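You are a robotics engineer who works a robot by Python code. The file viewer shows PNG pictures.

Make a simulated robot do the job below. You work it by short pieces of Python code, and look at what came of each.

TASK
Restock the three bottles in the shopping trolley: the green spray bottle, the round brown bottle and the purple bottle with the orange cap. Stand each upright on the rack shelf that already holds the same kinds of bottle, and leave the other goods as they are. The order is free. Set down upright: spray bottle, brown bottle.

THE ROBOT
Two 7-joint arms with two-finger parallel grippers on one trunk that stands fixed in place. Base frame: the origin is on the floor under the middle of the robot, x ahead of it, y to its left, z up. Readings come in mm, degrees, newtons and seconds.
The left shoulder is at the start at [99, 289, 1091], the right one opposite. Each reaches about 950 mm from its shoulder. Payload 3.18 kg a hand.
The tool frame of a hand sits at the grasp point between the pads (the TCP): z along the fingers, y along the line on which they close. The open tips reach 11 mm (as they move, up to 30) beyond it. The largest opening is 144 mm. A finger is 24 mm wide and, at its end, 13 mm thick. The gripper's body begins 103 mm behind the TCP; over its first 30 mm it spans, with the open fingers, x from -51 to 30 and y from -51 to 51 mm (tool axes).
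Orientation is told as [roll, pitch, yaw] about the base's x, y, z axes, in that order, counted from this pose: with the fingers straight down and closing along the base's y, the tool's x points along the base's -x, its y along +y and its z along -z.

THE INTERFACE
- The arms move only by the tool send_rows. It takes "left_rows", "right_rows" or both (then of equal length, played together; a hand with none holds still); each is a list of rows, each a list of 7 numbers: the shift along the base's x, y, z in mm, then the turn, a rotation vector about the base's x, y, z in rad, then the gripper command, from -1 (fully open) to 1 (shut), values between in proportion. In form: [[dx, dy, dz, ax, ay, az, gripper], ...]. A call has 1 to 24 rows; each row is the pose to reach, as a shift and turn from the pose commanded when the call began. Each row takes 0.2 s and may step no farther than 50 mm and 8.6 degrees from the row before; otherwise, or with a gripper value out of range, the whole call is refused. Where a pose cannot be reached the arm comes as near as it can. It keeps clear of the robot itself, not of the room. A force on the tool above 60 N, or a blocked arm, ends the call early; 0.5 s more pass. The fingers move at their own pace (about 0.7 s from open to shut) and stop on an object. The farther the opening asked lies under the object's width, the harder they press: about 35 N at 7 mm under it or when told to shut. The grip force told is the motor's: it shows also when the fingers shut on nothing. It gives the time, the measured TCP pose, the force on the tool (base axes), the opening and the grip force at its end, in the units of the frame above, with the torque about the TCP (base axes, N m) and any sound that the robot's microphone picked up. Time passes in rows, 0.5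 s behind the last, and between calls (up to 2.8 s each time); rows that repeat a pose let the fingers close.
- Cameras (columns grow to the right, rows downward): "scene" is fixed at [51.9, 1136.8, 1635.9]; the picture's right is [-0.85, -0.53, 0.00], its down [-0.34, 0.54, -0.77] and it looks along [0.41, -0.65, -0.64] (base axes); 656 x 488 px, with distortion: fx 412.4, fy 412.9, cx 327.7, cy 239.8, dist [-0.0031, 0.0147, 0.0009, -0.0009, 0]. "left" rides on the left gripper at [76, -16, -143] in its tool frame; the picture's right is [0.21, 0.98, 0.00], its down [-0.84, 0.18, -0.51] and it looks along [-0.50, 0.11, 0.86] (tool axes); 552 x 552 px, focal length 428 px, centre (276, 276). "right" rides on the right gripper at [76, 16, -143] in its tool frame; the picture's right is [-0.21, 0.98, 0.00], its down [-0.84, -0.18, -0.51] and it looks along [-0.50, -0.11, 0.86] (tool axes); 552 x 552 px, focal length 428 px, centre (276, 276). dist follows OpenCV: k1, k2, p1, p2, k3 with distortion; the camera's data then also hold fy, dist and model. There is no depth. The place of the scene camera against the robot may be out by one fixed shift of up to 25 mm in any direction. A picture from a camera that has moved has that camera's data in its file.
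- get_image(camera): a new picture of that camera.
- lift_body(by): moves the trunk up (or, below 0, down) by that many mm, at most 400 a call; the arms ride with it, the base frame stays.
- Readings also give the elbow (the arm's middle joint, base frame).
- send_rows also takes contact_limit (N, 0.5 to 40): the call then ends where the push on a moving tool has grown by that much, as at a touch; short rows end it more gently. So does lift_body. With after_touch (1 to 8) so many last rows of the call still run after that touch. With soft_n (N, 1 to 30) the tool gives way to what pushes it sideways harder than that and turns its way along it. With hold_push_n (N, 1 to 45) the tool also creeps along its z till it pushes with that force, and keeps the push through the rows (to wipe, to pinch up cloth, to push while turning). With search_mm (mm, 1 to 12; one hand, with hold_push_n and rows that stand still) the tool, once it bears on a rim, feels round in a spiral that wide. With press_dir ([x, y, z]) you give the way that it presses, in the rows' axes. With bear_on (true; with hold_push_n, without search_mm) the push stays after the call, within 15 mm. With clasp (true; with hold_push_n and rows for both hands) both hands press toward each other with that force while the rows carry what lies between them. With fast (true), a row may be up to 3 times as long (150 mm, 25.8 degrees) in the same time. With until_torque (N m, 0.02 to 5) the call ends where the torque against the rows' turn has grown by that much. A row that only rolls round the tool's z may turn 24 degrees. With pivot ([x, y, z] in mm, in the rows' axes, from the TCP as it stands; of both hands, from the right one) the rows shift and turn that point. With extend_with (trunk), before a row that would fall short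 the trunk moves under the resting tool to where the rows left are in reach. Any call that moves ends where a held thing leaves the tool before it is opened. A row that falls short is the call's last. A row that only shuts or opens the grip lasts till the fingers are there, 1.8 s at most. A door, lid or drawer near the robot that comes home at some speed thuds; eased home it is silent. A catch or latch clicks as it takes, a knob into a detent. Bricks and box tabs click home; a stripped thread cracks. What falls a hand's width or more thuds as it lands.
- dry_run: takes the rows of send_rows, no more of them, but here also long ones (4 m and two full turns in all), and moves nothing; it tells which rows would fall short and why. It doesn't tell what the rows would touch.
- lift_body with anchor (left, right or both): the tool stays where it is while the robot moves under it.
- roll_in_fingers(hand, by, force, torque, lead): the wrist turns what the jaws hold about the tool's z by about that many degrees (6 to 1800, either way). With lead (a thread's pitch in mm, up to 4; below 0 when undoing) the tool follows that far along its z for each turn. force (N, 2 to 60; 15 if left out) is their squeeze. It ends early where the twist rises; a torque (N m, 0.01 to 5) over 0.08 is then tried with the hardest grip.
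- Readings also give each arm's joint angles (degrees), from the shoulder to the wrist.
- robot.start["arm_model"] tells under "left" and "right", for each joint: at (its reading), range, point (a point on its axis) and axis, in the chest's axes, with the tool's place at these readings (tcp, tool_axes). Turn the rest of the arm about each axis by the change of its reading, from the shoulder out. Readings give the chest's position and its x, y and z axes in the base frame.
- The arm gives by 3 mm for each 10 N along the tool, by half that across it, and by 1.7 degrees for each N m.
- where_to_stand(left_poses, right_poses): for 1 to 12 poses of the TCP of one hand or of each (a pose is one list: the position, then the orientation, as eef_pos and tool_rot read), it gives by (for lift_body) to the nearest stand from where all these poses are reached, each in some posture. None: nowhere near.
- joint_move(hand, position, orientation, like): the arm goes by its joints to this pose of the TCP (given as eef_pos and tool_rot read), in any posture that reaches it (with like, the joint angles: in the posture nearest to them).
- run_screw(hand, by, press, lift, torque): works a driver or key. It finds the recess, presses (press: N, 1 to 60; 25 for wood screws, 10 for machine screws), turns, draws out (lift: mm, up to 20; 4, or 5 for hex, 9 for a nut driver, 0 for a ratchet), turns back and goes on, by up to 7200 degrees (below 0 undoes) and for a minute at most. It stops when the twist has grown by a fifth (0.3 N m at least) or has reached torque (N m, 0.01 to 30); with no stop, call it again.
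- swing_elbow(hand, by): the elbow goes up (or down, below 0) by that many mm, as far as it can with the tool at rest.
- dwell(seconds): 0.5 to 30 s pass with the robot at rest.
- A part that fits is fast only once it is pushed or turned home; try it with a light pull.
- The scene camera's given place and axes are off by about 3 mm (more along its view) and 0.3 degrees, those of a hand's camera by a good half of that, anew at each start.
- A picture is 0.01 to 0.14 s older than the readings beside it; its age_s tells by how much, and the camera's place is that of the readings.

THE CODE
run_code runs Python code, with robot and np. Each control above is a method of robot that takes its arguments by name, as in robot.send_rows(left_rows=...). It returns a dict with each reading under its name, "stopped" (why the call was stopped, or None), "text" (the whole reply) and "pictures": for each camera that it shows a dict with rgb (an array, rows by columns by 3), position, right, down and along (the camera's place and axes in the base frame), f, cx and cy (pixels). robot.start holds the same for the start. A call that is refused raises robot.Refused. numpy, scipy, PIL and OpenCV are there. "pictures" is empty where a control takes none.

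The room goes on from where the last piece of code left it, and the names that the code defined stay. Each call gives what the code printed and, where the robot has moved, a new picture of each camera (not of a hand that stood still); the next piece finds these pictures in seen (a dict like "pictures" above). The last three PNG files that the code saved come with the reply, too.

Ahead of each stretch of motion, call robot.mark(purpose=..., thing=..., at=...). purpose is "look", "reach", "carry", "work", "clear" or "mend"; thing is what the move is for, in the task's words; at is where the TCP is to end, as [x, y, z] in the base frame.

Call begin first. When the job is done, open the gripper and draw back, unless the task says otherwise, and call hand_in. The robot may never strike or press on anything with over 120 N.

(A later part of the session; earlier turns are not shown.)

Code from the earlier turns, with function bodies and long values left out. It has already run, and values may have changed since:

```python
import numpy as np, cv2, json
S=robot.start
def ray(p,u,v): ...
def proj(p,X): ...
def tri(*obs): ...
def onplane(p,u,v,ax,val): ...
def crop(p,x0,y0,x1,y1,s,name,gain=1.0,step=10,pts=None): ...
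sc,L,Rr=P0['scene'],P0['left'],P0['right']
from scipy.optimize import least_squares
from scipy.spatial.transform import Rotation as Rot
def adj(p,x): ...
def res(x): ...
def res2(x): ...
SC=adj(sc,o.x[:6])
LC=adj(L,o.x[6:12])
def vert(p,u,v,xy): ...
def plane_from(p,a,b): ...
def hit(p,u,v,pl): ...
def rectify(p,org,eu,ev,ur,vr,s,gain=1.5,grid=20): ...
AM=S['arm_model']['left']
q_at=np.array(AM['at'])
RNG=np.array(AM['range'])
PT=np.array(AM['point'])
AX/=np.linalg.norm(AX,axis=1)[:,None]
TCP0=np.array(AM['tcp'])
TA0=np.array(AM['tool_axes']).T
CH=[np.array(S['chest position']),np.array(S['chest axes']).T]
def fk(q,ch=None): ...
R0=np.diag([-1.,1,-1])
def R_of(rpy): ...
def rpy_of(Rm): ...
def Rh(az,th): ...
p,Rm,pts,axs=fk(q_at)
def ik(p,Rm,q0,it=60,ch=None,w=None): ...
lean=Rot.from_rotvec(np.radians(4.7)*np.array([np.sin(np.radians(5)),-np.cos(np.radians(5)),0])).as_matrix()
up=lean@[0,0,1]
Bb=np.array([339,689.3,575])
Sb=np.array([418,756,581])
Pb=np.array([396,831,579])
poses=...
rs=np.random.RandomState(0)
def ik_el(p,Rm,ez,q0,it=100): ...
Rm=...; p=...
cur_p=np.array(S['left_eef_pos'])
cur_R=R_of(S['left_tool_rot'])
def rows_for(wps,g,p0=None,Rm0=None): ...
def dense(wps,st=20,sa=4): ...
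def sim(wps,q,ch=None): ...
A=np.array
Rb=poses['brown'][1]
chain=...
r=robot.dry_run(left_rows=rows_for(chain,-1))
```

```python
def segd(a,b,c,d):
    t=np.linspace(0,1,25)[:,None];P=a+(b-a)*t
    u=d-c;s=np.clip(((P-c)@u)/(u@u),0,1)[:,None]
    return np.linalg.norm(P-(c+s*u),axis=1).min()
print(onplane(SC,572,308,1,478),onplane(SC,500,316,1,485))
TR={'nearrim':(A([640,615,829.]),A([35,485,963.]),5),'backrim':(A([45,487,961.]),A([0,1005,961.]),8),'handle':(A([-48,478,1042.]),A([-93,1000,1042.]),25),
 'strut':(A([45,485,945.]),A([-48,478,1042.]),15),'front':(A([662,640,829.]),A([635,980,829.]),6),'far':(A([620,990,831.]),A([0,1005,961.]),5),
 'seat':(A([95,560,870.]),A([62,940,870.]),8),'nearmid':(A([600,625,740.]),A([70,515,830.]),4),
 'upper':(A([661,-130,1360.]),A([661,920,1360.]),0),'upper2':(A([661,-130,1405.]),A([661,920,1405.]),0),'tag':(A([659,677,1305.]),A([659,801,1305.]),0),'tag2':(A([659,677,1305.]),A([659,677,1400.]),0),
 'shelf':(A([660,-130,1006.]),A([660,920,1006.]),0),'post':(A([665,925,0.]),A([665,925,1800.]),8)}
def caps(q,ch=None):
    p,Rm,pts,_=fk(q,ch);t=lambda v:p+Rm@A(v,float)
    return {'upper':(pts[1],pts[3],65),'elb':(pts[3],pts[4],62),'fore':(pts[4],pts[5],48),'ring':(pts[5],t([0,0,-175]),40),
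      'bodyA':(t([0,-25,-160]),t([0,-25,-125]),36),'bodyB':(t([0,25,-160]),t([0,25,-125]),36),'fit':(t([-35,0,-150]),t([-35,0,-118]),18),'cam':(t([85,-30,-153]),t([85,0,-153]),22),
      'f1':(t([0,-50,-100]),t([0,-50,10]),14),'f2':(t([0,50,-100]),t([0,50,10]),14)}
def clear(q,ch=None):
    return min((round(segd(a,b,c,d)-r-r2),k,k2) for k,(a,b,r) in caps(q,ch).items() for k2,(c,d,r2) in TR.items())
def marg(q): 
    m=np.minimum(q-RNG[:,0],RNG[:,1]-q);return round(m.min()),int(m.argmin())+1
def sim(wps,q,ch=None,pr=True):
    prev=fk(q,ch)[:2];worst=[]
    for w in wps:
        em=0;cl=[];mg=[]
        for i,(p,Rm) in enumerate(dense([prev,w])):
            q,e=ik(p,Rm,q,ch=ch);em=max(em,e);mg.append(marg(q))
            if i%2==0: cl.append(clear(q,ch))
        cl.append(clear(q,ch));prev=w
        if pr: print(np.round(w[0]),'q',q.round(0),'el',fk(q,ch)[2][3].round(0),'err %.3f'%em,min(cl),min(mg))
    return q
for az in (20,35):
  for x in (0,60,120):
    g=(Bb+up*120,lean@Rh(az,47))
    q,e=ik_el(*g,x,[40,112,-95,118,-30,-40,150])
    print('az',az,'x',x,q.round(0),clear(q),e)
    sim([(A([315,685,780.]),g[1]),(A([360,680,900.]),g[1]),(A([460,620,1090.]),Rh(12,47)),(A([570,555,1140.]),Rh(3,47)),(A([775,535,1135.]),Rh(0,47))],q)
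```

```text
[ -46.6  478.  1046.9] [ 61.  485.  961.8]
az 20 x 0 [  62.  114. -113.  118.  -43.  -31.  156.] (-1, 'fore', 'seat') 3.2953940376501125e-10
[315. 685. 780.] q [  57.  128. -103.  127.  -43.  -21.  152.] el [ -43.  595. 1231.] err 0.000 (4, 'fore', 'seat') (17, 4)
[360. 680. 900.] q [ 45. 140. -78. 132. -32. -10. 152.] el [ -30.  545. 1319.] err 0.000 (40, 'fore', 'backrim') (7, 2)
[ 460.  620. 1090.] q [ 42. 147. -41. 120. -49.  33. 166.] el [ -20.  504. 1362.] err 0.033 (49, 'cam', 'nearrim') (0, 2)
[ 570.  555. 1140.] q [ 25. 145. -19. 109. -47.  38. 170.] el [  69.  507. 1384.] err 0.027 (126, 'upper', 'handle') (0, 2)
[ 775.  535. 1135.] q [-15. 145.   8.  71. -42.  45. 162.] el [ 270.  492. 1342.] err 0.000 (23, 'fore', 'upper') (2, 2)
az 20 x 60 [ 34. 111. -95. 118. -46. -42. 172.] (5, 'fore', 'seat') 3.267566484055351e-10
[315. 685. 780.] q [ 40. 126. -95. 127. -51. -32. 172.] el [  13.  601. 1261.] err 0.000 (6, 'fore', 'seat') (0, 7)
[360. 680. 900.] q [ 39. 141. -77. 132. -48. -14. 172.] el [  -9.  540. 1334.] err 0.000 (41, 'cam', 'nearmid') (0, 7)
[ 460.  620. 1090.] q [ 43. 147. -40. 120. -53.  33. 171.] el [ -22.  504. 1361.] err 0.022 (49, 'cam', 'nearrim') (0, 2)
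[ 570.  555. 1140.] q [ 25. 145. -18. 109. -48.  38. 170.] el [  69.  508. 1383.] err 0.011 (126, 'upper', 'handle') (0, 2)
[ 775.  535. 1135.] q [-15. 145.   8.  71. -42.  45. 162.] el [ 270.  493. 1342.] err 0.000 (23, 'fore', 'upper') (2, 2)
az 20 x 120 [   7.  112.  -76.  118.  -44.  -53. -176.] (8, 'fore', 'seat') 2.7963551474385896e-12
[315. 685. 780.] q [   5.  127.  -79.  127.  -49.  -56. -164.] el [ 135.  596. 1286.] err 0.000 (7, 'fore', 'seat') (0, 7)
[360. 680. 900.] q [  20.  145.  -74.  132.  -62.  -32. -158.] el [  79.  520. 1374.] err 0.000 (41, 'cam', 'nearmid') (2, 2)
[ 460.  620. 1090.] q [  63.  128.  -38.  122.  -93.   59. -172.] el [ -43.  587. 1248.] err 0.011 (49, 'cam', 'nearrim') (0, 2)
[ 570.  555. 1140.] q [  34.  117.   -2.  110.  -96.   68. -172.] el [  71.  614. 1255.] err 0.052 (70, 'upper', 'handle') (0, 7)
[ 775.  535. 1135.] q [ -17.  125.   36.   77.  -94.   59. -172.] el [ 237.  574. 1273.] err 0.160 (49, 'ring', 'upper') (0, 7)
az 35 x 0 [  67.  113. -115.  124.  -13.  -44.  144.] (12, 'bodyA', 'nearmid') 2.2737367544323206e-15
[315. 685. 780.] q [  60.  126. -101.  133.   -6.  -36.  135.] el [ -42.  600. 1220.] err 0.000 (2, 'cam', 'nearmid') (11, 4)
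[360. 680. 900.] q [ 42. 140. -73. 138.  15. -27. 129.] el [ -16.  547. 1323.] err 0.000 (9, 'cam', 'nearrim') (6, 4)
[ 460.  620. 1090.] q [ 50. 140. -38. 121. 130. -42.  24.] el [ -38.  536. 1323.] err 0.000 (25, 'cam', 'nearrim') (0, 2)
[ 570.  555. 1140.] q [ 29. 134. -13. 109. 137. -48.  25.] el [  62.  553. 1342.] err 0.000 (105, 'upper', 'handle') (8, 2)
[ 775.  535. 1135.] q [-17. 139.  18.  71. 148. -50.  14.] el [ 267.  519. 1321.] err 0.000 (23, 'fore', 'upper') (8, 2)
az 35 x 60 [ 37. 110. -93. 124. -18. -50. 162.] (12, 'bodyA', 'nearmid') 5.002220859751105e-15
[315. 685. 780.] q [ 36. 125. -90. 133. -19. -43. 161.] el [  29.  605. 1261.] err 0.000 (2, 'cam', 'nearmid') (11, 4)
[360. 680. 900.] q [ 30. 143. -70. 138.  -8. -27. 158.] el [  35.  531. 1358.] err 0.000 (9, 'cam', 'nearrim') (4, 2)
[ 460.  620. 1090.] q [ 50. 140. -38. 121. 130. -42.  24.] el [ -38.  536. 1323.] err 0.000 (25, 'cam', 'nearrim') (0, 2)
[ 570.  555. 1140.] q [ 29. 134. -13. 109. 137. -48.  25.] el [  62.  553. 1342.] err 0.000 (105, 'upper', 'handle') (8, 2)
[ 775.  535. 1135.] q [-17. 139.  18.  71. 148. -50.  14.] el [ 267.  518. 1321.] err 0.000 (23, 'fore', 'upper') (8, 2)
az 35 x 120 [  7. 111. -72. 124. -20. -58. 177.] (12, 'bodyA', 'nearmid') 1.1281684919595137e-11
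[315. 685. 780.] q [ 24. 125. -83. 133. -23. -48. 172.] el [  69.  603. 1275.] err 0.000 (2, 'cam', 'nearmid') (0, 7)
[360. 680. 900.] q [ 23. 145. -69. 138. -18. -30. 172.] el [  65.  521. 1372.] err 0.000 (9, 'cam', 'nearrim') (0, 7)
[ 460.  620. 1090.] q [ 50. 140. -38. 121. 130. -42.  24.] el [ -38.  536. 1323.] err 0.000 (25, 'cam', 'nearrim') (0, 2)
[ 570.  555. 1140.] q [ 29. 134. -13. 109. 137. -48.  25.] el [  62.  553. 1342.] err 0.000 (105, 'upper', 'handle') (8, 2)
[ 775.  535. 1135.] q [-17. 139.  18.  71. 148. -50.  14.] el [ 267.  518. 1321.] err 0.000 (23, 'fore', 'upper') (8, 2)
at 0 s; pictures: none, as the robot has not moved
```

```python
g0=A([45,487,961.]);g1=A([0,1005,961.]);g2=A([165,569,570.])
n=np.cross(g1-g0,g2-g0);n/=np.linalg.norm(n);n*=np.sign(n[0])
for off in(0,20,40): print(off,[hit(SC,u,v,(g0+n*off,n)) for u,v in[(475,383),(450,487),(440,415),(420,487),(444,410)]])
TR['seat']=(A([88,590,865.]),A([60,900,865.]),6)
def ik_el2(p,Rm,ex,q0,ch):
    def f(q):
        pp,RR,pts,_=fk(q,ch)
        return np.r_[(p-pp)/250,Rot.from_matrix(Rm@RR.T).as_rotvec(),(pts[3][0]-ex)/1000]
    o=least_squares(f,q0,x_scale=50);return o.x,np.abs(o.fun).max()
for dz in(0,150):
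  ch=[CH[0]+[0,0,dz],CH[1]]
  for az,x in((30,30),(30,90)):
    g=(Bb+up*125,lean@Rh(az,49))
    q,e=ik_el2(*g,x,[40,112,-95,118,-30,-40,150],ch)
    print('dz',dz,'az',az,'x',x,q.round(0),clear(q,ch),e)
    sim([(A([330,700,790.]),g[1]),(A([370,710,920.]),lean@Rh(35,49)),(A([460,690,1080.]),Rh(28,49)),(A([570,570,1140.]),Rh(10,49)),(A([765,535,1138.]),Rh(3,49)),(A([600,560,1180.]),Rh(10,49)),
       (A([470,690,1080.]),Rh(35,49)),(A([400,730,920.]),lean@Rh(50,49)),(Sb+up*170,lean@Rh(50,49))],q,ch)
```

```text
0 [array([ 58. , 612.3, 887.5]), array([ 36.7, 824.8, 896.4]), array([ 98.7, 636.3, 755.9]), array([ 80.1, 799.8, 769.4]), array([ 94.8, 628.9, 770. ])]
20 [array([ 58.5, 650.3, 940.6]), array([ 38.7, 847.8, 948.9]), array([ 96.3, 672.6, 818.4]), array([ 79.1, 824.6, 830.9]), array([ 92.7, 665.8, 831.4])]
40 [array([ 59.1, 688.4, 993.8]), array([  40.7,  870.8, 1001.4]), array([ 94. , 708.9, 880.9]), array([ 78. , 849.3, 892.4]), array([ 90.6, 702.7, 892.9])]
dz 0 az 30 x 30 [  49.  113. -101.  123.  -23.  -40.  153.] (23, 'bodyA', 'nearmid') 5.736015282309381e-09
[330. 700. 790.] q [ 45. 126. -90. 129. -19. -28. 148.] el [   1.  600. 1256.] err 0.000 (19, 'cam', 'nearmid') (15, 4)
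[370. 710. 920.] q [ 31. 144. -67. 131.  -3. -16. 149.] el [  30.  526. 1362.] err 0.000 (37, 'cam', 'nearrim') (3, 2)
[ 460.  690. 1080.] q [ 39. 144. -39. 115. 125. -38.  37.] el [   3.  520. 1358.] err 0.000 (65, 'cam', 'nearrim') (0, 2)
[ 570.  570. 1140.] q [ 26. 138. -13. 108. 137. -48.  32.] el [  72.  535. 1361.] err 0.000 (123, 'upper', 'handle') (4, 2)
[ 765.  535. 1138.] q [-15. 141.  17.  72. 148. -52.  19.] el [ 263.  511. 1330.] err 0.000 (21, 'fore', 'upper') (6, 2)
[ 600.  560. 1180.] q [ 20. 139.  -4.  99. 141. -55.  33.] el [ 100.  529. 1367.] err 0.000 (35, 'fore', 'upper') (7, 2)
[ 470.  690. 1080.] q [ 32. 147. -36. 116. 120. -36.  51.] el [  30.  503. 1380.] err 0.000 (127, 'fit', 'upper') (0, 2)
[400. 730. 920.] q [ 40. 133. -58. 128.  57. -40. 112.] el [  13.  573. 1304.] err 0.000 (53, 'cam', 'nearrim') (0, 2)
[404. 755. 750.] q [ 48. 110. -80. 117.  28. -46. 129.] el [  51.  641. 1174.] err 0.000 (19, 'cam', 'nearmid') (16, 4)
dz 0 az 30 x 90 [ 21. 112. -82. 123. -27. -48. 171.] (23, 'bodyA', 'nearmid') 6.217417658740799e-08
[330. 700. 790.] q [ 26. 127. -81. 129. -31. -36. 172.] el [  63.  597. 1285.] err 0.000 (19, 'cam', 'nearmid') (0, 7)
[370. 710. 920.] q [ 24. 146. -67. 131. -22. -18. 172.] el [  58.  515. 1376.] err 0.000 (37, 'cam', 'nearrim') (0, 7)
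[ 460.  690. 1080.] q [ 39. 144. -39. 115. 125. -38.  37.] el [   3.  519. 1358.] err 0.000 (65, 'cam', 'nearrim') (0, 2)
[ 570.  570. 1140.] q [ 26. 138. -13. 108. 137. -48.  32.] el [  72.  535. 1361.] err 0.000 (123, 'upper', 'handle') (4, 2)
[ 765.  535. 1138.] q [-15. 141.  17.  72. 148. -52.  19.] el [ 263.  511. 1330.] err 0.000 (21, 'fore', 'upper') (6, 2)
[ 600.  560. 1180.] q [ 20. 139.  -4.  99. 141. -55.  33.] el [ 100.  529. 1367.] err 0.000 (35, 'fore', 'upper') (7, 2)
[ 470.  690. 1080.] q [ 32. 147. -36. 116. 120. -36.  51.] el [  30.  503. 1380.] err 0.000 (127, 'fit', 'upper') (0, 2)
[400. 730. 920.] q [ 40. 133. -58. 128.  57. -40. 112.] el [  13.  573. 1304.] err 0.000 (53, 'cam', 'nearrim') (0, 2)
[404. 755. 750.] q [ 48. 110. -80. 117.  28. -46. 129.] el [  51.  641. 1174.] err 0.000 (19, 'cam', 'nearmid') (16, 4)
dz 150 az 30 x 30 [-54.  76.   1. 102. -30. -40. 151.] (23, 'bodyA', 'nearmid') 2.4010660126805307e-13
[330. 700. 790.] q [-66.  55.  36. 114.   5. -27.  93.] el [ -86.  598. 1183.] err 0.000 (-5, 'elb', 'handle') (0, 1)
[370. 710. 920.] q [-65.  50.  59. 125.  49. -49.  68.] el [-105.  586. 1184.] err 0.000 (-3, 'elb', 'handle') (0, 1)
[ 460.  690. 1080.] q [-66.  66.  88. 123.  87. -78.  63.] el [ -19.  634. 1220.] err 0.000 (41, 'elb', 'handle') (0, 1)
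[ 570.  570. 1140.] q [-64.  86.  93. 119.  97. -83.  61.] el [ 101.  654. 1245.] err 0.000 (98, 'upper', 'handle') (0, 1)
[ 765.  535. 1138.] q [-66. 115.  89.  84.  97. -72.  45.] el [ 277.  606. 1274.] err 0.000 (21, 'fore', 'upper') (0, 1)
[ 600.  560. 1180.] q [-57.  92.  91. 114. 101. -90.  63.] el [ 142.  651. 1258.] err 0.000 (35, 'fore', 'upper') (1, 1)
[ 470.  690. 1080.] q [-62.  70.  84. 123.  84. -85.  75.] el [   5.  640. 1215.] err 0.000 (96, 'upper', 'handle') (4, 1)
[400. 730. 920.] q [-62.  61.  56. 123.  46. -65.  96.] el [ -46.  619. 1188.] err 0.000 (53, 'cam', 'nearrim') (2, 1)
[404. 755. 750.] q [-39.  71.  11. 100.  17. -47. 117.] el [  27.  634. 1149.] err 0.000 (19, 'cam', 'nearmid') (5, 1)
dz 150 az 30 x 90 [-40.  87. -22. 102. -30. -49. 168.] (23, 'bodyA', 'nearmid') 2.0974766812287272e-11
[330. 700. 790.] q [ 18. 103. -82. 114. -29. -49. 172.] el [  99.  650. 1294.] err 0.000 (19, 'cam', 'nearmid') (0, 7)
[370. 710. 920.] q [ 18. 122. -70. 125. -14. -39. 165.] el [  96.  612. 1411.] err 0.000 (37, 'cam', 'nearrim') (1, 7)
[ 460.  690. 1080.] q [ 12. 146. -49. 123.  -9.  -8. 160.] el [ 127.  511. 1531.] err 0.000 (65, 'cam', 'nearrim') (1, 2)
[ 570.  570. 1140.] q [ 13. 141. -25. 119. 105. -16.  45.] el [ 128.  526. 1518.] err 0.000 (133, 'f1', 'shelf') (0, 2)
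[ 765.  535. 1138.] q [-23. 135.  15.  84. 126. -32.  27.] el [ 281.  539. 1435.] err 0.000 (21, 'fore', 'upper') (7, 2)
[ 600.  560. 1180.] q [ 14. 137. -15. 114. 115. -29.  43.] el [ 129.  541. 1504.] err 0.000 (35, 'fore', 'upper') (10, 2)
[ 470.  690. 1080.] q [ 24. 135. -44. 123.  66. -28.  94.] el [  78.  561. 1485.] err 0.000 (127, 'fit', 'upper') (0, 2)
[400. 730. 920.] q [ 43. 113. -75. 123.  30. -49. 132.] el [  51.  635. 1345.] err 0.000 (53, 'cam', 'nearrim') (16, 2)
[404. 755. 750.] q [ 42.  91. -87. 100.   8. -47. 149.] el [ 112.  653. 1220.] err 0.000 (19, 'cam', 'nearmid') (23, 4)
at 0 s; pictures: none, as the robot has not moved
```

```python
TR['seat']=(A([72,560,900.]),A([42,920,900.]),8)
Rb=lean@Rh(30,49); Gb=Bb+up*125
qg,e=ik_el2(Gb,Rb,25,[40,112,-95,118,-30,-40,150],None)
print(qg.round(0),clear(qg))
for H in (A([320,700,930.]),A([310,695,880.]),A([295,685,850.])):
    qh=sim([(A([300,682,770.]),Rb),(H,Rb)],qg)
    mx=0
    for t in np.linspace(0,1,11):
        q=q_at+(qh-q_at)*t;p,Rm,pts,_=fk(q)
        u=(H-cur_p)/np.linalg.norm(H-cur_p);d=p-cur_p
        print('   ',p.round(0),Rm[:,2].round(2),'el',pts[3].round(0),clear(q),round(np.linalg.norm(d-u*(d@u))))
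```

```text
[  51.  113. -103.  123.  -22.  -39.  152.] (23, 'bodyA', 'nearmid')
[300. 682. 770.] q [ 49. 126. -99. 132. -24. -33. 150.] el [ -16.  600. 1244.] err 0.000 (12, 'cam', 'nearmid') (12, 4)
[320. 700. 930.] q [ 52. 147. -79. 134.  46.  -9.  80.] el [ -74.  512. 1323.] err 0.000 (20, 'cam', 'nearmid') (0, 2)
    [ 361.  544. 1307.] [ 0. -0. -1.] el [  69.  488. 1397.] (144, 'upper', 'handle') 1
    [ 365.  560. 1268.] [ 0.02 -0.03 -1.  ] el [  56.  491. 1393.] (141, 'upper', 'handle') 8
    [ 377.  567. 1228.] [ 0.1  -0.1  -0.99] el [  41.  495. 1388.] (138, 'upper', 'handle') 25
    [ 393.  566. 1190.] [ 0.21 -0.19 -0.96] el [  27.  498. 1383.] (135, 'upper', 'handle') 50
    [ 412.  564. 1160.] [ 0.36 -0.28 -0.89] el [  13.  501. 1377.] (131, 'upper', 'handle') 75
    [ 431.  568. 1136.] [ 0.52 -0.32 -0.79] el [  -2.  504. 1370.] (127, 'upper', 'handle') 97
    [ 445.  584. 1116.] [ 0.68 -0.29 -0.68] el [ -17.  506. 1362.] (122, 'upper', 'handle') 109
    [ 447.  615. 1091.] [ 0.79 -0.17 -0.58] el [ -31.  508. 1353.] (117, 'upper', 'handle') 110
    [ 429.  654. 1053.] [ 0.84  0.01 -0.55] el [ -46.  510. 1344.] (112, 'upper', 'handle') 95
    [386. 688. 998.] [ 0.78  0.2  -0.59] el [ -60.  512. 1334.] (105, 'cam', 'nearrim') 61
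    [320. 700. 930.] [ 0.63  0.33 -0.7 ] el [ -74.  512. 1323.] (61, 'cam', 'nearrim') 0
[300. 682. 770.] q [ 49. 126. -99. 132. -24. -33. 150.] el [ -16.  600. 1244.] err 0.000 (12, 'cam', 'nearmid') (12, 4)
[310. 695. 880.] q [ 44. 142. -84. 134. -22. -16. 149.] el [ -36.  535. 1326.] err 0.000 (20, 'cam', 'nearmid') (5, 2)
    [ 361.  544. 1307.] [ 0. -0. -1.] el [  69.  488. 1397.] (144, 'upper', 'handle') 1
    [ 362.  593. 1261.] [-0.01  0.08 -1.  ] el [  60.  494. 1392.] (141, 'upper', 'handle') 32
    [ 365.  633. 1211.] [ 0.01  0.13 -0.99] el [  50.  500. 1386.] (138, 'upper', 'handle') 55
    [ 370.  662. 1157.] [ 0.06  0.14 -0.99] el [  40.  506. 1380.] (135, 'upper', 'handle') 68
    [ 374.  680. 1103.] [ 0.15  0.12 -0.98] el [  30.  511. 1374.] (132, 'upper', 'handle') 72
    [ 376.  689. 1052.] [ 0.25  0.1  -0.96] el [  19.  516. 1366.] (128, 'upper', 'handle') 70
    [ 376.  691. 1005.] [ 0.36  0.08 -0.93] el [   8.  521. 1359.] (113, 'f1', 'nearrim') 65
    [371. 691. 965.] [ 0.47  0.09 -0.88] el [  -3.  525. 1351.] (87, 'f1', 'nearrim') 58
    [360. 691. 931.] [ 0.56  0.13 -0.82] el [ -14.  529. 1343.] (72, 'f1', 'nearrim') 47
    [341. 693. 904.] [ 0.62  0.22 -0.76] el [ -25.  532. 1335.] (70, 'cam', 'nearrim') 29
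    [310. 695. 880.] [ 0.63  0.33 -0.7 ] el [ -36.  535. 1326.] (42, 'cam', 'nearrim') 0
[300. 682. 770.] q [ 49. 126. -99. 132. -24. -33. 150.] el [ -16.  600. 1244.] err 0.000 (12, 'cam', 'nearmid') (12, 4)
[295. 685. 850.] q [ 47. 140. -91. 136. -24. -21. 150.] el [ -41.  548. 1308.] err 0.000 (18, 'cam', 'nearmid') (7, 2)
    [ 361.  544. 1307.] [ 0. -0. -1.] el [  69.  488. 1397.] (144, 'upper', 'handle') 1
    [ 361.  599. 1258.] [-0.02  0.08 -1.  ] el [  59.  496. 1391.] (141, 'upper', 'handle') 39
    [ 362.  643. 1204.] [ 0.01  0.13 -0.99] el [  48.  503. 1383.] (137, 'upper', 'handle') 67
    [ 365.  674. 1147.] [ 0.06  0.14 -0.99] el [  37.  511. 1376.] (133, 'upper', 'handle') 83
    [ 367.  693. 1088.] [ 0.15  0.13 -0.98] el [  26.  518. 1367.] (129, 'upper', 'handle') 88
    [ 367.  701. 1032.] [ 0.25  0.11 -0.96] el [  15.  524. 1358.] (124, 'upper', 'handle') 85
    [365. 701. 981.] [ 0.36  0.09 -0.93] el [   3.  530. 1349.] (104, 'f1', 'nearrim') 76
    [359. 698. 938.] [ 0.48  0.09 -0.88] el [  -8.  536. 1339.] (79, 'f1', 'nearrim') 65
    [347. 693. 902.] [ 0.57  0.13 -0.81] el [ -19.  540. 1329.] (69, 'f1', 'nearrim') 51
    [326. 689. 874.] [ 0.62  0.22 -0.75] el [ -31.  545. 1318.] (61, 'cam', 'nearrim') 30
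    [295. 685. 850.] [ 0.63  0.33 -0.7 ] el [ -41.  548. 1308.] (43, 'cam', 'nearrim') 0
at 0 s; pictures: none, as the robot has not moved
```

```python
H=A([312,698,882.])
qh=sim([(A([300,682,770.]),Rb),(H,Rb)],qg)
robot.mark(purpose='reach',thing='round brown bottle',at=[float(v) for v in Gb.round(0)])
r=robot.joint_move(hand='left',position=[float(v) for v in H],orientation=[float(v) for v in rpy_of(Rb)],like=[float(v) for v in qh])
print(r['text'])
```

```text
[300. 682. 770.] q [ 49. 126. -99. 132. -24. -33. 150.] el [ -16.  600. 1244.] err 0.000 (12, 'cam', 'nearmid') (12, 4)
[312. 698. 882.] q [ 44. 142. -84. 134. -22. -15. 149.] el [ -35.  535. 1326.] err 0.000 (21, 'cam', 'nearmid') (5, 2)
time: 4.6
left_eef_pos: [312.7, 697.2, 882.6]
left_tool_rot: [-2.8, -45.2, 31.7]
left_wrist_force: [-0.1, -0.7, -0.2]
left_moment: [0.01, 0.02, -0.01]
left_finger_gap: 144.1
left_gripper_force: 0.1
left_joint angles: [46.3, 142.5, -84.4, 133.9, -16.8, -13.9, 142.7]
left_elbow: [-42.6, 533.3, 1317.5]
right_eef_pos: [341.0, 35.0, 1316.3]
right_tool_rot: [0.0, 0.0, 0.0]
right_wrist_force: [-1.1, 0.0, 1.2]
right_moment: [0.03, 0.0, 0.01]
right_finger_gap: 143.6
right_gripper_force: 0.0
right_joint angles: [165.8, -0.1, -88.0, 65.0, -90.9, 148.2, -161.0]
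right_elbow: [270.5, -259.0, 1411.3]
trunk travel left (down, up): [-175.0, 194.0]
chest position: [79.7, -0.4, 1096.8]
chest axes: [[0.971, 0.0, -0.2391], [0.0, 1.0, 0.0001], [0.2391, -0.0001, 0.971]]
at 5 s; pictures: scene, left
```

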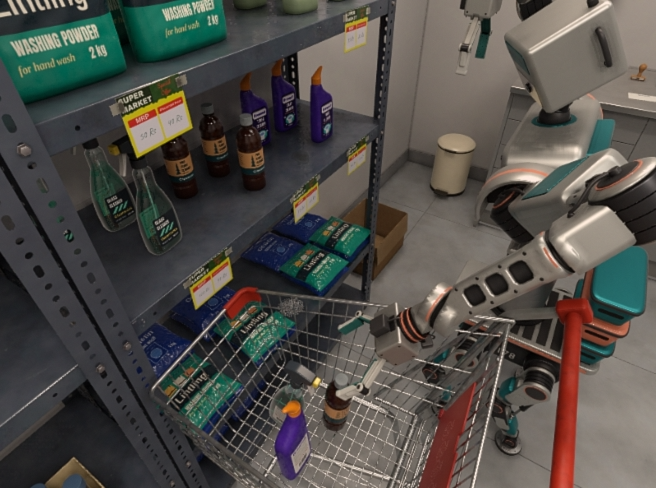

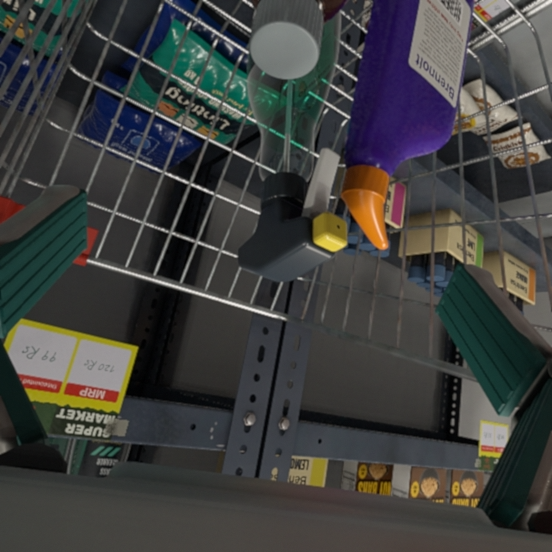

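```python
P1=dict(seen);L1=P1['left']
crop(L1,220,0,490,300,4,'a.png',1.4)
crop(P1['scene'],320,150,656,440,4,'b.png',1.3)
print(proj(L1,[[322.5,688.2,777.7],[346.1,754.1,838.9],[377.5,833.1,810.8],[374.9,806.5,772.7],[360.3,754.7,769.7],[402.1,757.3,783.6]]))
print('cap',tri((L1,284.5,50.5),(LC,380.3,80.8),(SC,341,378.8)),tri((L1,284.5,50.5),(LC,380.3,80.8)))
print('noz',tri((L1,329,231),(LC,430.5,116),(SC,316.5,381.3)))
print('tip',tri((L1,384,247),(LC,467,146),(SC,283,410.3)))
print('trig',tri((L1,329,151),(LC,413,116),(SC,311,395)))
print('red',tri((L1,90,262),(LC,329.5,297),(SC,224,307.5)))
```

```text
[[291.5   41.93]
 [335.89 230.83]
 [386.46 242.17]
 [371.92 178.02]
 [336.33 130.46]
 [291.72 172.39]]
cap (array([323.1, 687.9, 780.6]), [2.3, 1.0, 1.9]) (array([322.2, 686. , 784.5]), [0.5, 0.5])
noz (array([346.9, 753.1, 839.1]), [2.4, 1.2, 1.4])
tip (array([377.6, 832.8, 813.5]), [1.6, 1.2, 1.4])
trig (array([360.1, 754.7, 779.7]), [4.8, 4.3, 4.5])
red (array([661.4, 703.2, 832.2]), [1.4, 1.4, 0.5])
at 5 s; pictures: a.png, b.png
```

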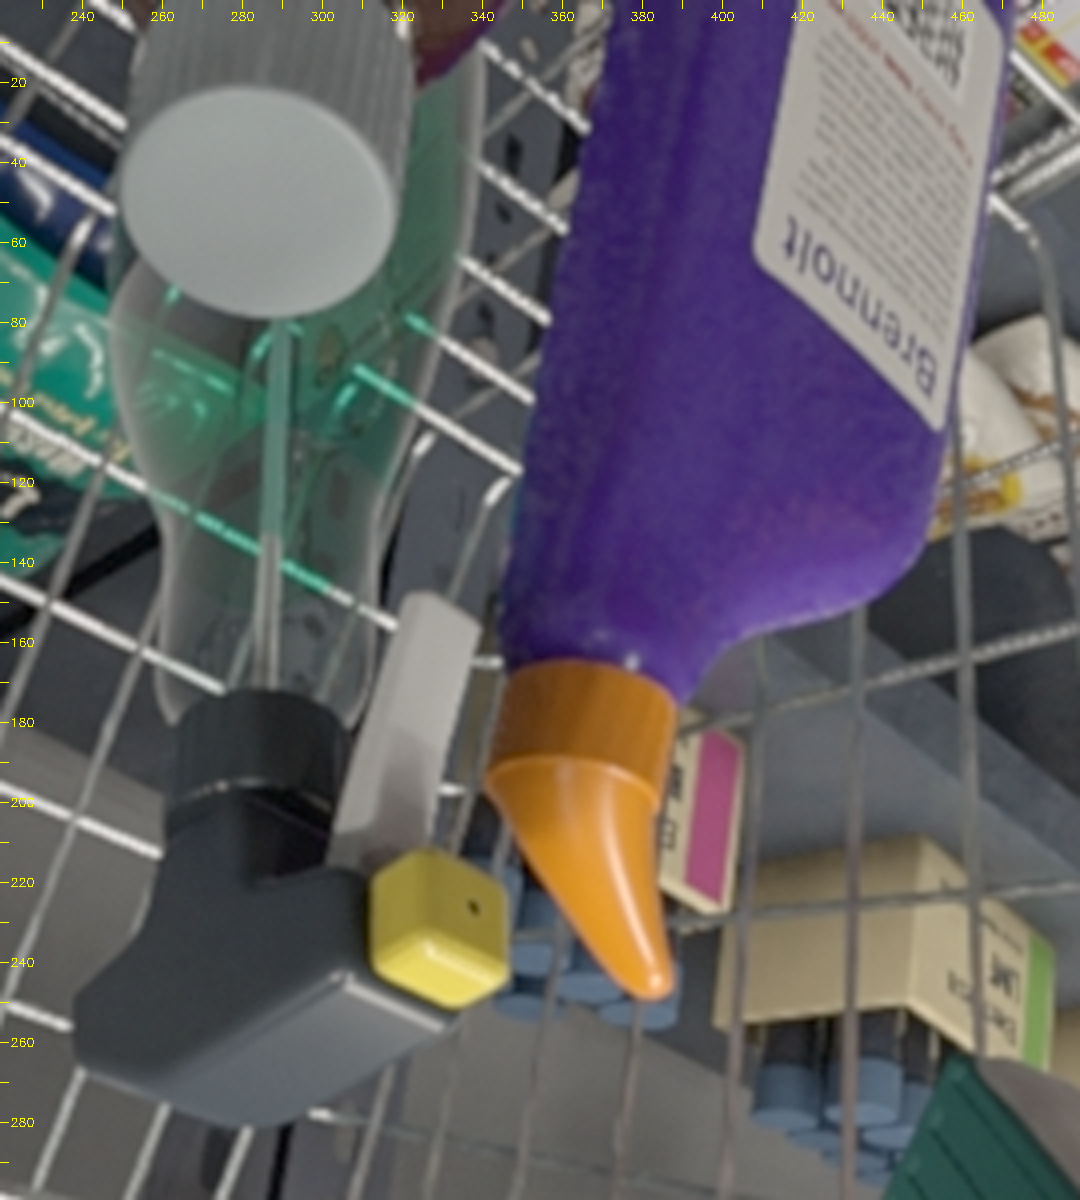

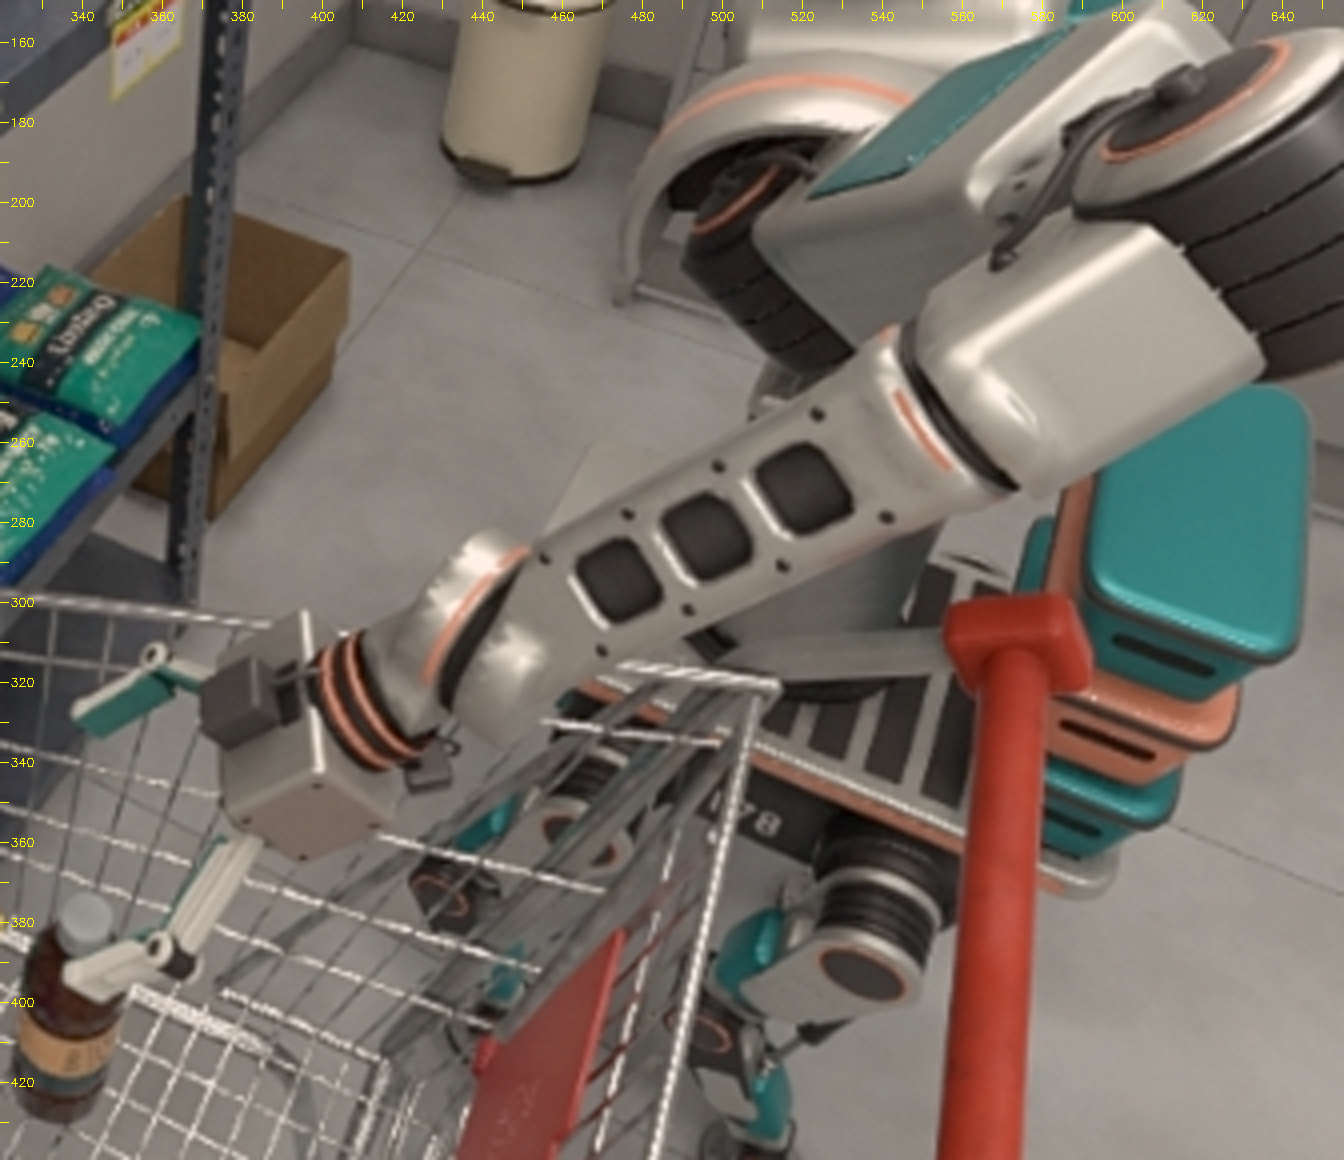

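```python
from scipy.interpolate import CubicSpline, PchipInterpolator
last=r
cmd=[H.copy(),Rb.copy()]
def qnow(): return A(last['left_joint angles'],float)
def chnow(): return [A(last['chest position']),A(last['chest axes']).T]
def gcmd(mm): return float(np.clip(1-2*mm/144,-1,1))
def path(wps,vmax=42,amax=7,n=None,ease=(1,1)):
    P=A([cmd[0]]+[w[0] for w in wps],float)
    RV=A([np.zeros(3)]+[Rot.from_matrix(w[1]@cmd[1].T).as_rotvec() for w in wps])
    d=np.maximum(np.linalg.norm(np.diff(P,axis=0),axis=1)/vmax,np.degrees(np.linalg.norm(np.diff(RV,axis=0),axis=1))/amax)
    s=np.r_[0,np.cumsum(d)];f=PchipInterpolator(s,np.c_[P,RV])
    N=n or int(np.ceil(s[-1]+0.9*sum(ease)))
    v=np.ones(N)
    for i,k in enumerate((.35,.75)):
        if N>3 and ease[0]: v[i]=min(v[i],k)
        if N>3 and ease[1]: v[-1-i]=min(v[-1-i],k)
    X=f(np.cumsum(v)/v.sum()*s[-1])
    return [(x[:3],Rot.from_rotvec(x[3:]).as_matrix()@cmd[1]) for x in X]
def pl3(a,b,c,inside):
    n=np.cross(A(b)-a,A(c)-a);n=n/np.linalg.norm(n);return A(a,float),n*np.sign(n@(A(inside)-a))
WALL=pl3(A([626,612,831.]),[35,485,963],[325,597,570],[350,780,750]);GATE=pl3(A([55,487,961.]),[10,1005,961],[175,569,570],[350,780,750])
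def handpts(gap):
    h=gap/2
    return A([[x,y,z] for x in(-30,30) for y in(-51,51) for z in(-103,-168)]+[[x,y,z] for x in(70,105) for y in(-38,6) for z in(-137,-170)]+[[x,y,z] for x in(-14,14) for y in(-h-25,h+25) for z in(-45,)]+[[x,y,25] for x in(-12,12) for y in(-h-13,h+13)]+[[-51,y,z] for y in(-18,18) for z in(-110,-150)],float)
def wallc(p,Rm,gap=100):
    X=p+handpts(gap)@Rm.T;X=X[X[:,2]<975-0.22*X[:,0]]
    return (round(((X-WALL[0])@WALL[1]).min()),round(((X-GATE[0])@GATE[1]).min())) if len(X) else None
def check(ps,gap=100,every=1,q=None):
    q=qnow() if q is None else q;ch=chnow();prev=fk(q,ch)[:2]
    for i,w in enumerate(ps):
        for p,Rm in dense([prev,w],10,2): q,e=ik(p,Rm,q,ch=ch)
        prev=w
        if i%every==0 or i==len(ps)-1: print(w[0].round(0),q.round(0),'el',fk(q,ch)[2][3].round(0),'%.3f'%e,clear(q,ch),wallc(*w,gap))
    return q
def dry(ps,g=0): print(robot.dry_run(left_rows=rows_for(ps,g,*cmd))['text'])
def go(ps,g,**kw):
    global last
    last=robot.send_rows(left_rows=rows_for(ps,g,*cmd),**kw)
    if last['stopped']: cmd[:]=[A(last['left_eef_pos']),R_of(last['left_tool_rot'])]
    else: cmd[:]=[ps[-1][0].copy(),ps[-1][1].copy()]
    print('\n'.join(l for l in last['text'].split('\n') if not l.startswith(('right_','trunk','chest axes'))));print('stopped',last['stopped'])
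Gb=A([329,688,703.])
ps=path([(A([318,692,775.]),Rb)],vmax=32);q=check(ps);check([(Gb,Rb)],q=q);dry(ps+[(Gb,Rb)])
go(ps,gcmd(100))
```

```text
[312. 698. 873.] [ 46. 141. -85. 134. -17. -16. 143.] el [ -40.  542. 1316.] 0.000 (44, 'cam', 'nearrim') (53, 77)
[314. 696. 854.] [ 47. 138. -87. 133. -17. -19. 143.] el [ -35.  555. 1302.] 0.000 (47, 'cam', 'nearrim') (49, 72)
[315. 695. 828.] [ 48. 134. -90. 133. -17. -23. 143.] el [ -29.  572. 1283.] 0.000 (54, 'bodyA', 'nearrim') (43, 66)
[316. 694. 803.] [ 49. 130. -93. 131. -17. -26. 143.] el [ -23.  587. 1263.] 0.000 (36, 'cam', 'nearmid') (38, 59)
[318. 692. 784.] [ 50. 127. -95. 130. -18. -29. 144.] el [ -19.  598. 1247.] 0.000 (24, 'cam', 'nearmid') (34, 54)
[318. 692. 775.] [ 51. 126. -97. 130. -18. -30. 144.] el [ -16.  602. 1239.] 0.000 (20, 'cam', 'nearmid') (32, 52)
[329. 688. 703.] [  55.  114. -105.  123.  -20.  -38.  148.] el [  14.  633. 1177.] 0.000 (24, 'bodyA', 'nearmid') (16, 40)
every row is in reach
time: 6.3
left_eef_pos: [317.2, 691.7, 775.6]
left_tool_rot: [-2.8, -45.2, 31.7]
left_wrist_force: [-0.1, 0.3, 0.5]
left_moment: [0.0, 0.0, -0.01]
left_finger_gap: 99.3
left_gripper_force: 0.1
left_joint angles: [50.9, 125.7, -96.5, 129.7, -18.2, -29.2, 143.7]
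left_elbow: [-19.4, 603.5, 1235.4]
left joints allow a turn about the tool's z of: [360.0, -130.0]
chest position: [79.3, -0.2, 1097.3]
stopped None
at 6 s; pictures: scene, left
```

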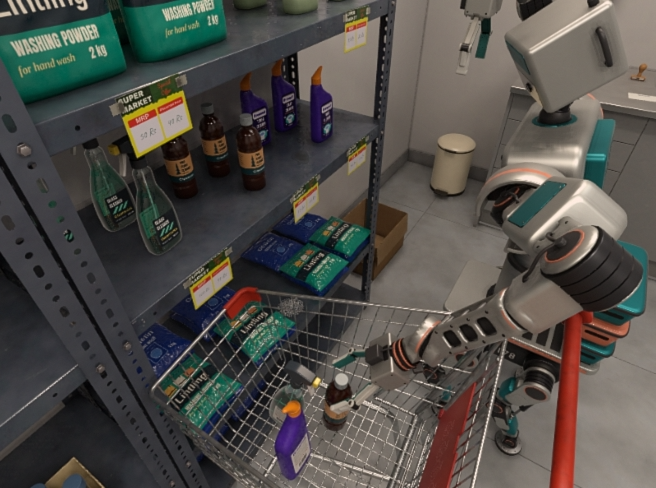

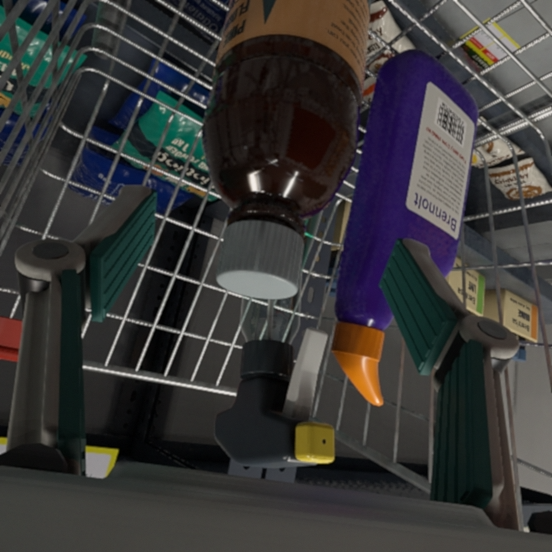

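```python
P2=dict(seen);L2=P2['left']
print('cap',tri((L1,284.5,50.5),(L2,257.5,284.5)),tri((L1,284.5,50.5),(L2,257.5,284.5),(LC,380.3,80.8)))
cap=tri((L1,284.5,50.5),(L2,257.5,284.5))[0]
def ring(c,r,n=24):
    return [c+r*(lean@[np.cos(a),np.sin(a),0]) for a in np.linspace(0,2*np.pi,n,endpoint=False)]
pts=ring(cap,15.5)+ring(cap-up*85,32)+ring(cap-up*60,31)
crop(L2,170,0,500,480,2,'a.png',1.5,pts=proj(L2,pts),step=20)
# horizontal wall wires: left-camera planes with scene rays
for a,b,uvs in [((297,20),(291,200),[(365,318),(420,325),(470,331)]),((302,20),(294,200),[(365,346),(420,359),(465,371)])]:
    pl=plane_from(LC,a,b);X=[hit(SC,u,v,pl) for u,v in uvs];print(X,[(x-WALL[0])@WALL[1] for x in X])
X=Gb+handpts(100)@Rb.T;d=(X-WALL[0])@WALL[1]
for i in np.argsort(d)[:5]: print(handpts(100)[i],X[i].round(0),d[i].round(0))
crop(L,270,0,340,200,6,'b.png',1.2)
```

```text
cap (array([322.1, 686.2, 784.3]), [0.7, 0.7]) (array([322.2, 686.4, 784.2]), [0.8, 0.6, 0.3])
[array([332.7, 562.4, 859.1]), array([207.2, 536.3, 888.9]), array([104.6, 514.9, 914.5])] [np.float64(7.557304068876072), np.float64(8.66345595428814), np.float64(9.689288707225831)]
[array([322.3, 570.8, 765.5]), array([187.9, 544.3, 782. ]), array([ 85.9, 524.4, 789.9])] [np.float64(3.776780851420355), np.float64(4.102863404143088), np.float64(3.8753416978392026)]
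[ 105.  -38. -170.] [178. 559. 749.] 16.0
[ 105.  -38. -137.] [199. 570. 726.] 19.0
[ 14. -75. -45.] [330. 603. 727.] 28.0
[  70.  -38. -170.] [199. 572. 774.] 28.0
[  30.  -51. -168.] [231. 577. 802.] 31.0
at 6 s; pictures: a.png, b.png
```

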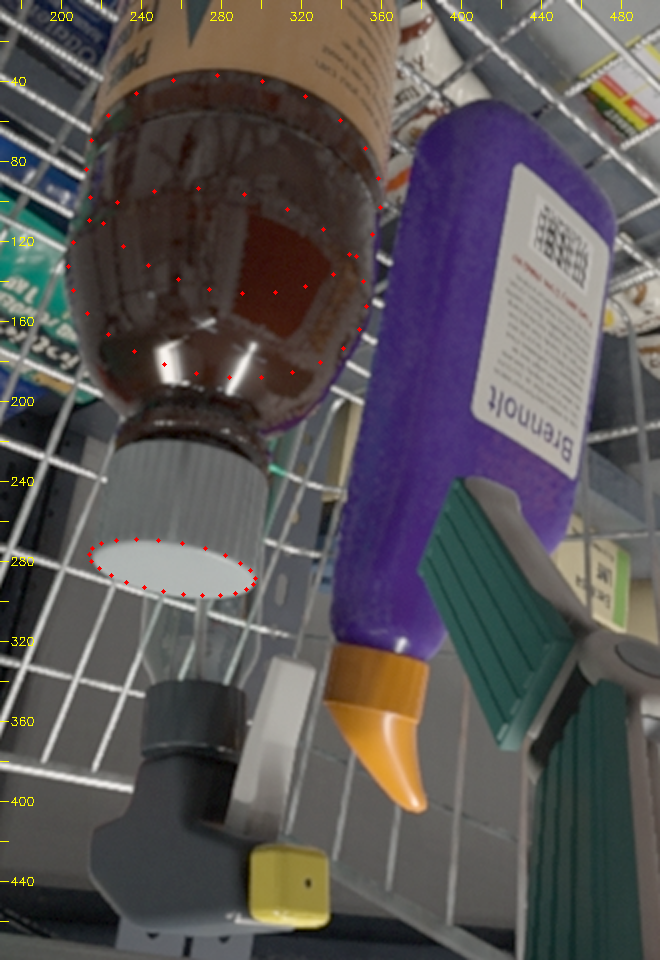

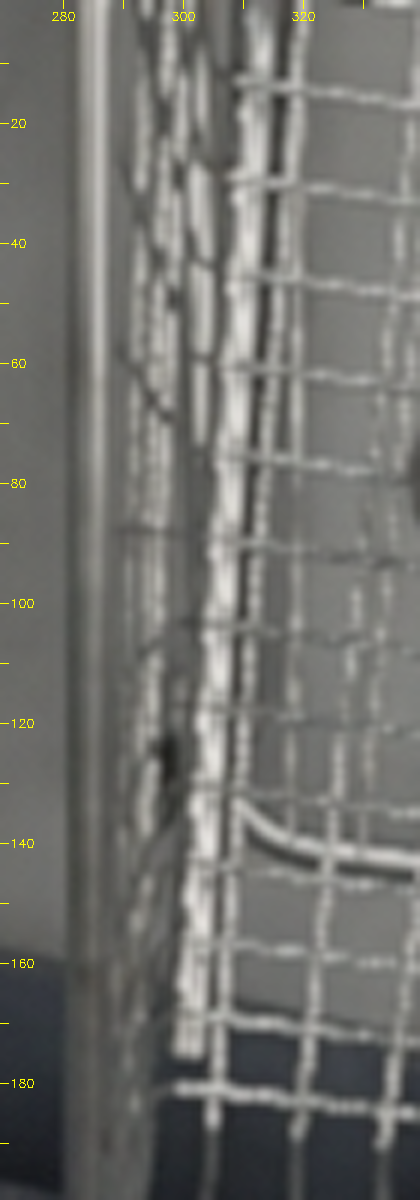

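```python
Gb=cap-up*84; Rb=lean@Rh(27,49)
ps=path([(Gb,Rb)],vmax=26);check(ps)
go(ps+[ps[-1]]*2,[gcmd(100)]*(len(ps)+1)+[1])
```

```text
[319. 691. 767.] [ 52. 124. -98. 129. -19. -30. 144.] el [ -14.  607. 1232.] 0.000 (18, 'cam', 'nearmid') (31, 50)
[322. 690. 749.] [  53.  122. -100.  127.  -20.  -32.  145.] el [  -9.  615. 1216.] 0.000 (19, 'cam', 'nearmid') (29, 46)
[325. 689. 726.] [  55.  118. -103.  125.  -22.  -33.  146.] el [  -1.  624. 1196.] 0.000 (29, 'cam', 'nearmid') (26, 41)
[328. 687. 709.] [  56.  115. -106.  123.  -24.  -34.  147.] el [   6.  630. 1181.] 0.000 (24, 'fore', 'backrim') (24, 37)
[329. 687. 701.] [  57.  114. -107.  122.  -25.  -35.  148.] el [  10.  633. 1174.] 0.000 (21, 'fore', 'seat') (23, 35)
time: 8.9
left_eef_pos: [329.3, 686.6, 700.2]
left_tool_rot: [-2.5, -45.3, 28.6]
left_wrist_force: [-0.4, 0.3, -0.2]
left_mean force: [-0.03, 0.24, 0.0]
left_moment: [-0.06, 0.01, 0.01]
left_finger_gap: 64.0
left_gripper_force: 34.4
left_joint angles: [55.9, 114.1, -106.3, 122.4, -25.7, -35.1, 148.8]
left_elbow: [13.8, 635.6, 1173.0]
left joints allow a turn about the tool's z of: [360.0, -140.0]
chest position: [79.6, -0.3, 1096.8]
stopped None
at 9 s; pictures: scene, left
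```

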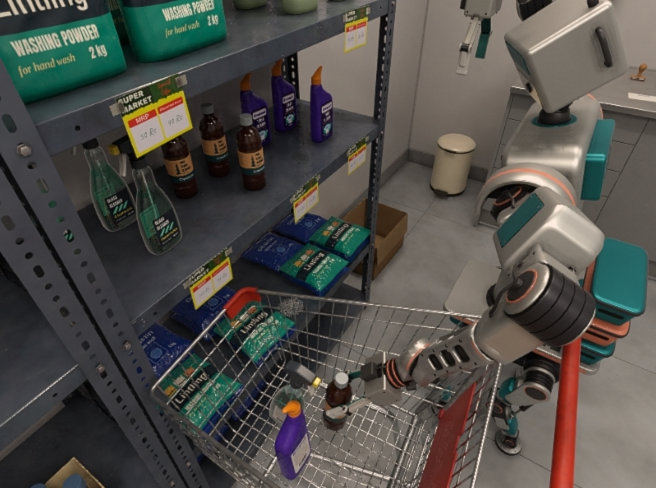

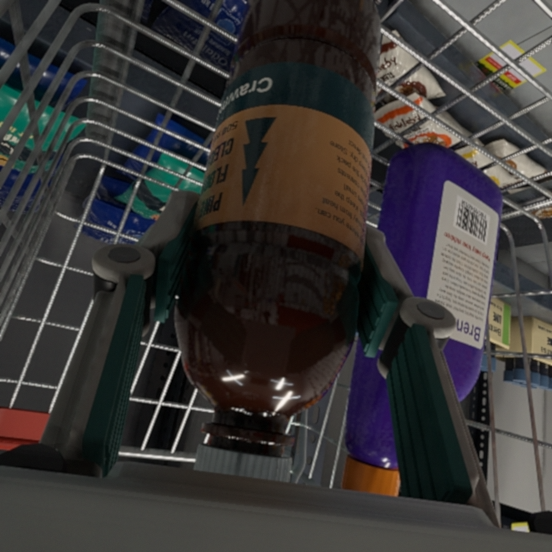

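```python
P3=dict(seen)
wp=[(A([326,689,790.]),lean@Rh(28,49)),(A([345,694,900.]),lean@Rh(33,50)),(A([410,688,1020.]),Rh(34,49)),(A([500,625,1120.]),Rh(22,49)),(A([600,548,1148.]),Rh(6,49))]
ps=path(wp,vmax=40);print(len(ps));q=check(ps,64);dry(ps,1)
check([(A([700,535,1142.]),Rh(3,49)),(A([765,533,1138.]),Rh(3,49))],64,q=q)
```

```text
18
[328. 687. 714.] [  55.  116. -105.  124.  -25.  -34.  148.] el [   6.  629. 1187.] 0.000 (26, 'fore', 'backrim') (25, 38)
[326. 688. 743.] [  53.  120. -100.  126.  -23.  -31.  145.] el [  -5.  618. 1210.] 0.000 (22, 'cam', 'nearmid') (29, 46)
[326. 689. 780.] [ 50. 126. -95. 130. -20. -28. 144.] el [ -14.  601. 1242.] 0.000 (22, 'cam', 'nearmid') (34, 58)
[328. 690. 818.] [ 46. 131. -89. 132. -16. -25. 143.] el [ -17.  582. 1276.] 0.000 (46, 'cam', 'nearmid') (38, 73)
[334. 693. 856.] [ 41. 137. -81. 134. -10. -22. 143.] el [  -9.  560. 1311.] 0.000 (34, 'cam', 'nearrim') (39, 94)
[343. 694. 893.] [ 37. 142. -74. 134.  -6. -18. 145.] el [   3.  535. 1343.] 0.000 (32, 'cam', 'nearrim') (44, 130)
[355. 694. 928.] [ 35. 147. -69. 134.  10. -12. 131.] el [   4.  513. 1364.] 0.000 (53, 'cam', 'nearrim') (181, 270)
[373. 692. 963.] [ 41. 147. -62. 132.  70. -17.  76.] el [ -19.  510. 1357.] 0.000 (86, 'cam', 'nearrim') None
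[394. 690. 996.] [ 41. 147. -55. 129.  93. -24.  61.] el [ -19.  508. 1359.] 0.000 (121, 'cam', 'nearrim') None
[ 414.  687. 1026.] [ 40. 147. -48. 126. 105. -29.  55.] el [ -13.  506. 1363.] 0.000 (123, 'upper', 'handle') None
[ 436.  677. 1056.] [ 40. 146. -42. 123. 113. -35.  51.] el [  -9.  507. 1363.] 0.000 (124, 'upper', 'handle') None
[ 458.  659. 1085.] [ 40. 145. -36. 120. 121. -40.  47.] el [  -5.  512. 1361.] 0.000 (123, 'upper', 'handle') None
[ 482.  639. 1109.] [ 39. 143. -30. 117. 126. -45.  43.] el [   5.  519. 1359.] 0.000 (123, 'upper', 'handle') None
[ 508.  619. 1124.] [ 36. 141. -24. 114. 129. -47.  41.] el [  21.  526. 1358.] 0.000 (125, 'upper', 'handle') None
[ 536.  598. 1135.] [ 32. 139. -18. 111. 132. -49.  39.] el [  42.  534. 1357.] 0.000 (127, 'upper', 'handle') None
[ 565.  575. 1144.] [ 27. 137. -12. 108. 134. -51.  36.] el [  67.  541. 1354.] 0.000 (130, 'upper', 'handle') None
[ 589.  557. 1148.] [ 23. 136.  -7. 105. 136. -52.  33.] el [  89.  545. 1351.] 0.000 (132, 'f1', 'shelf') None
[ 600.  548. 1148.] [ 21. 135.  -4. 104. 136. -52.  32.] el [  99.  547. 1350.] 0.000 (129, 'f1', 'shelf') None
every row is in reach
[ 700.  535. 1142.] [ -1. 137.  10.  87. 141. -51.  25.] el [ 198.  535. 1343.] 0.000 (70, 'fit', 'upper') None
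[ 765.  533. 1138.] [-15. 140.  18.  72. 146. -53.  21.] el [ 263.  514. 1328.] 0.000 (21, 'fore', 'upper') None
at 9 s; pictures: scene
```

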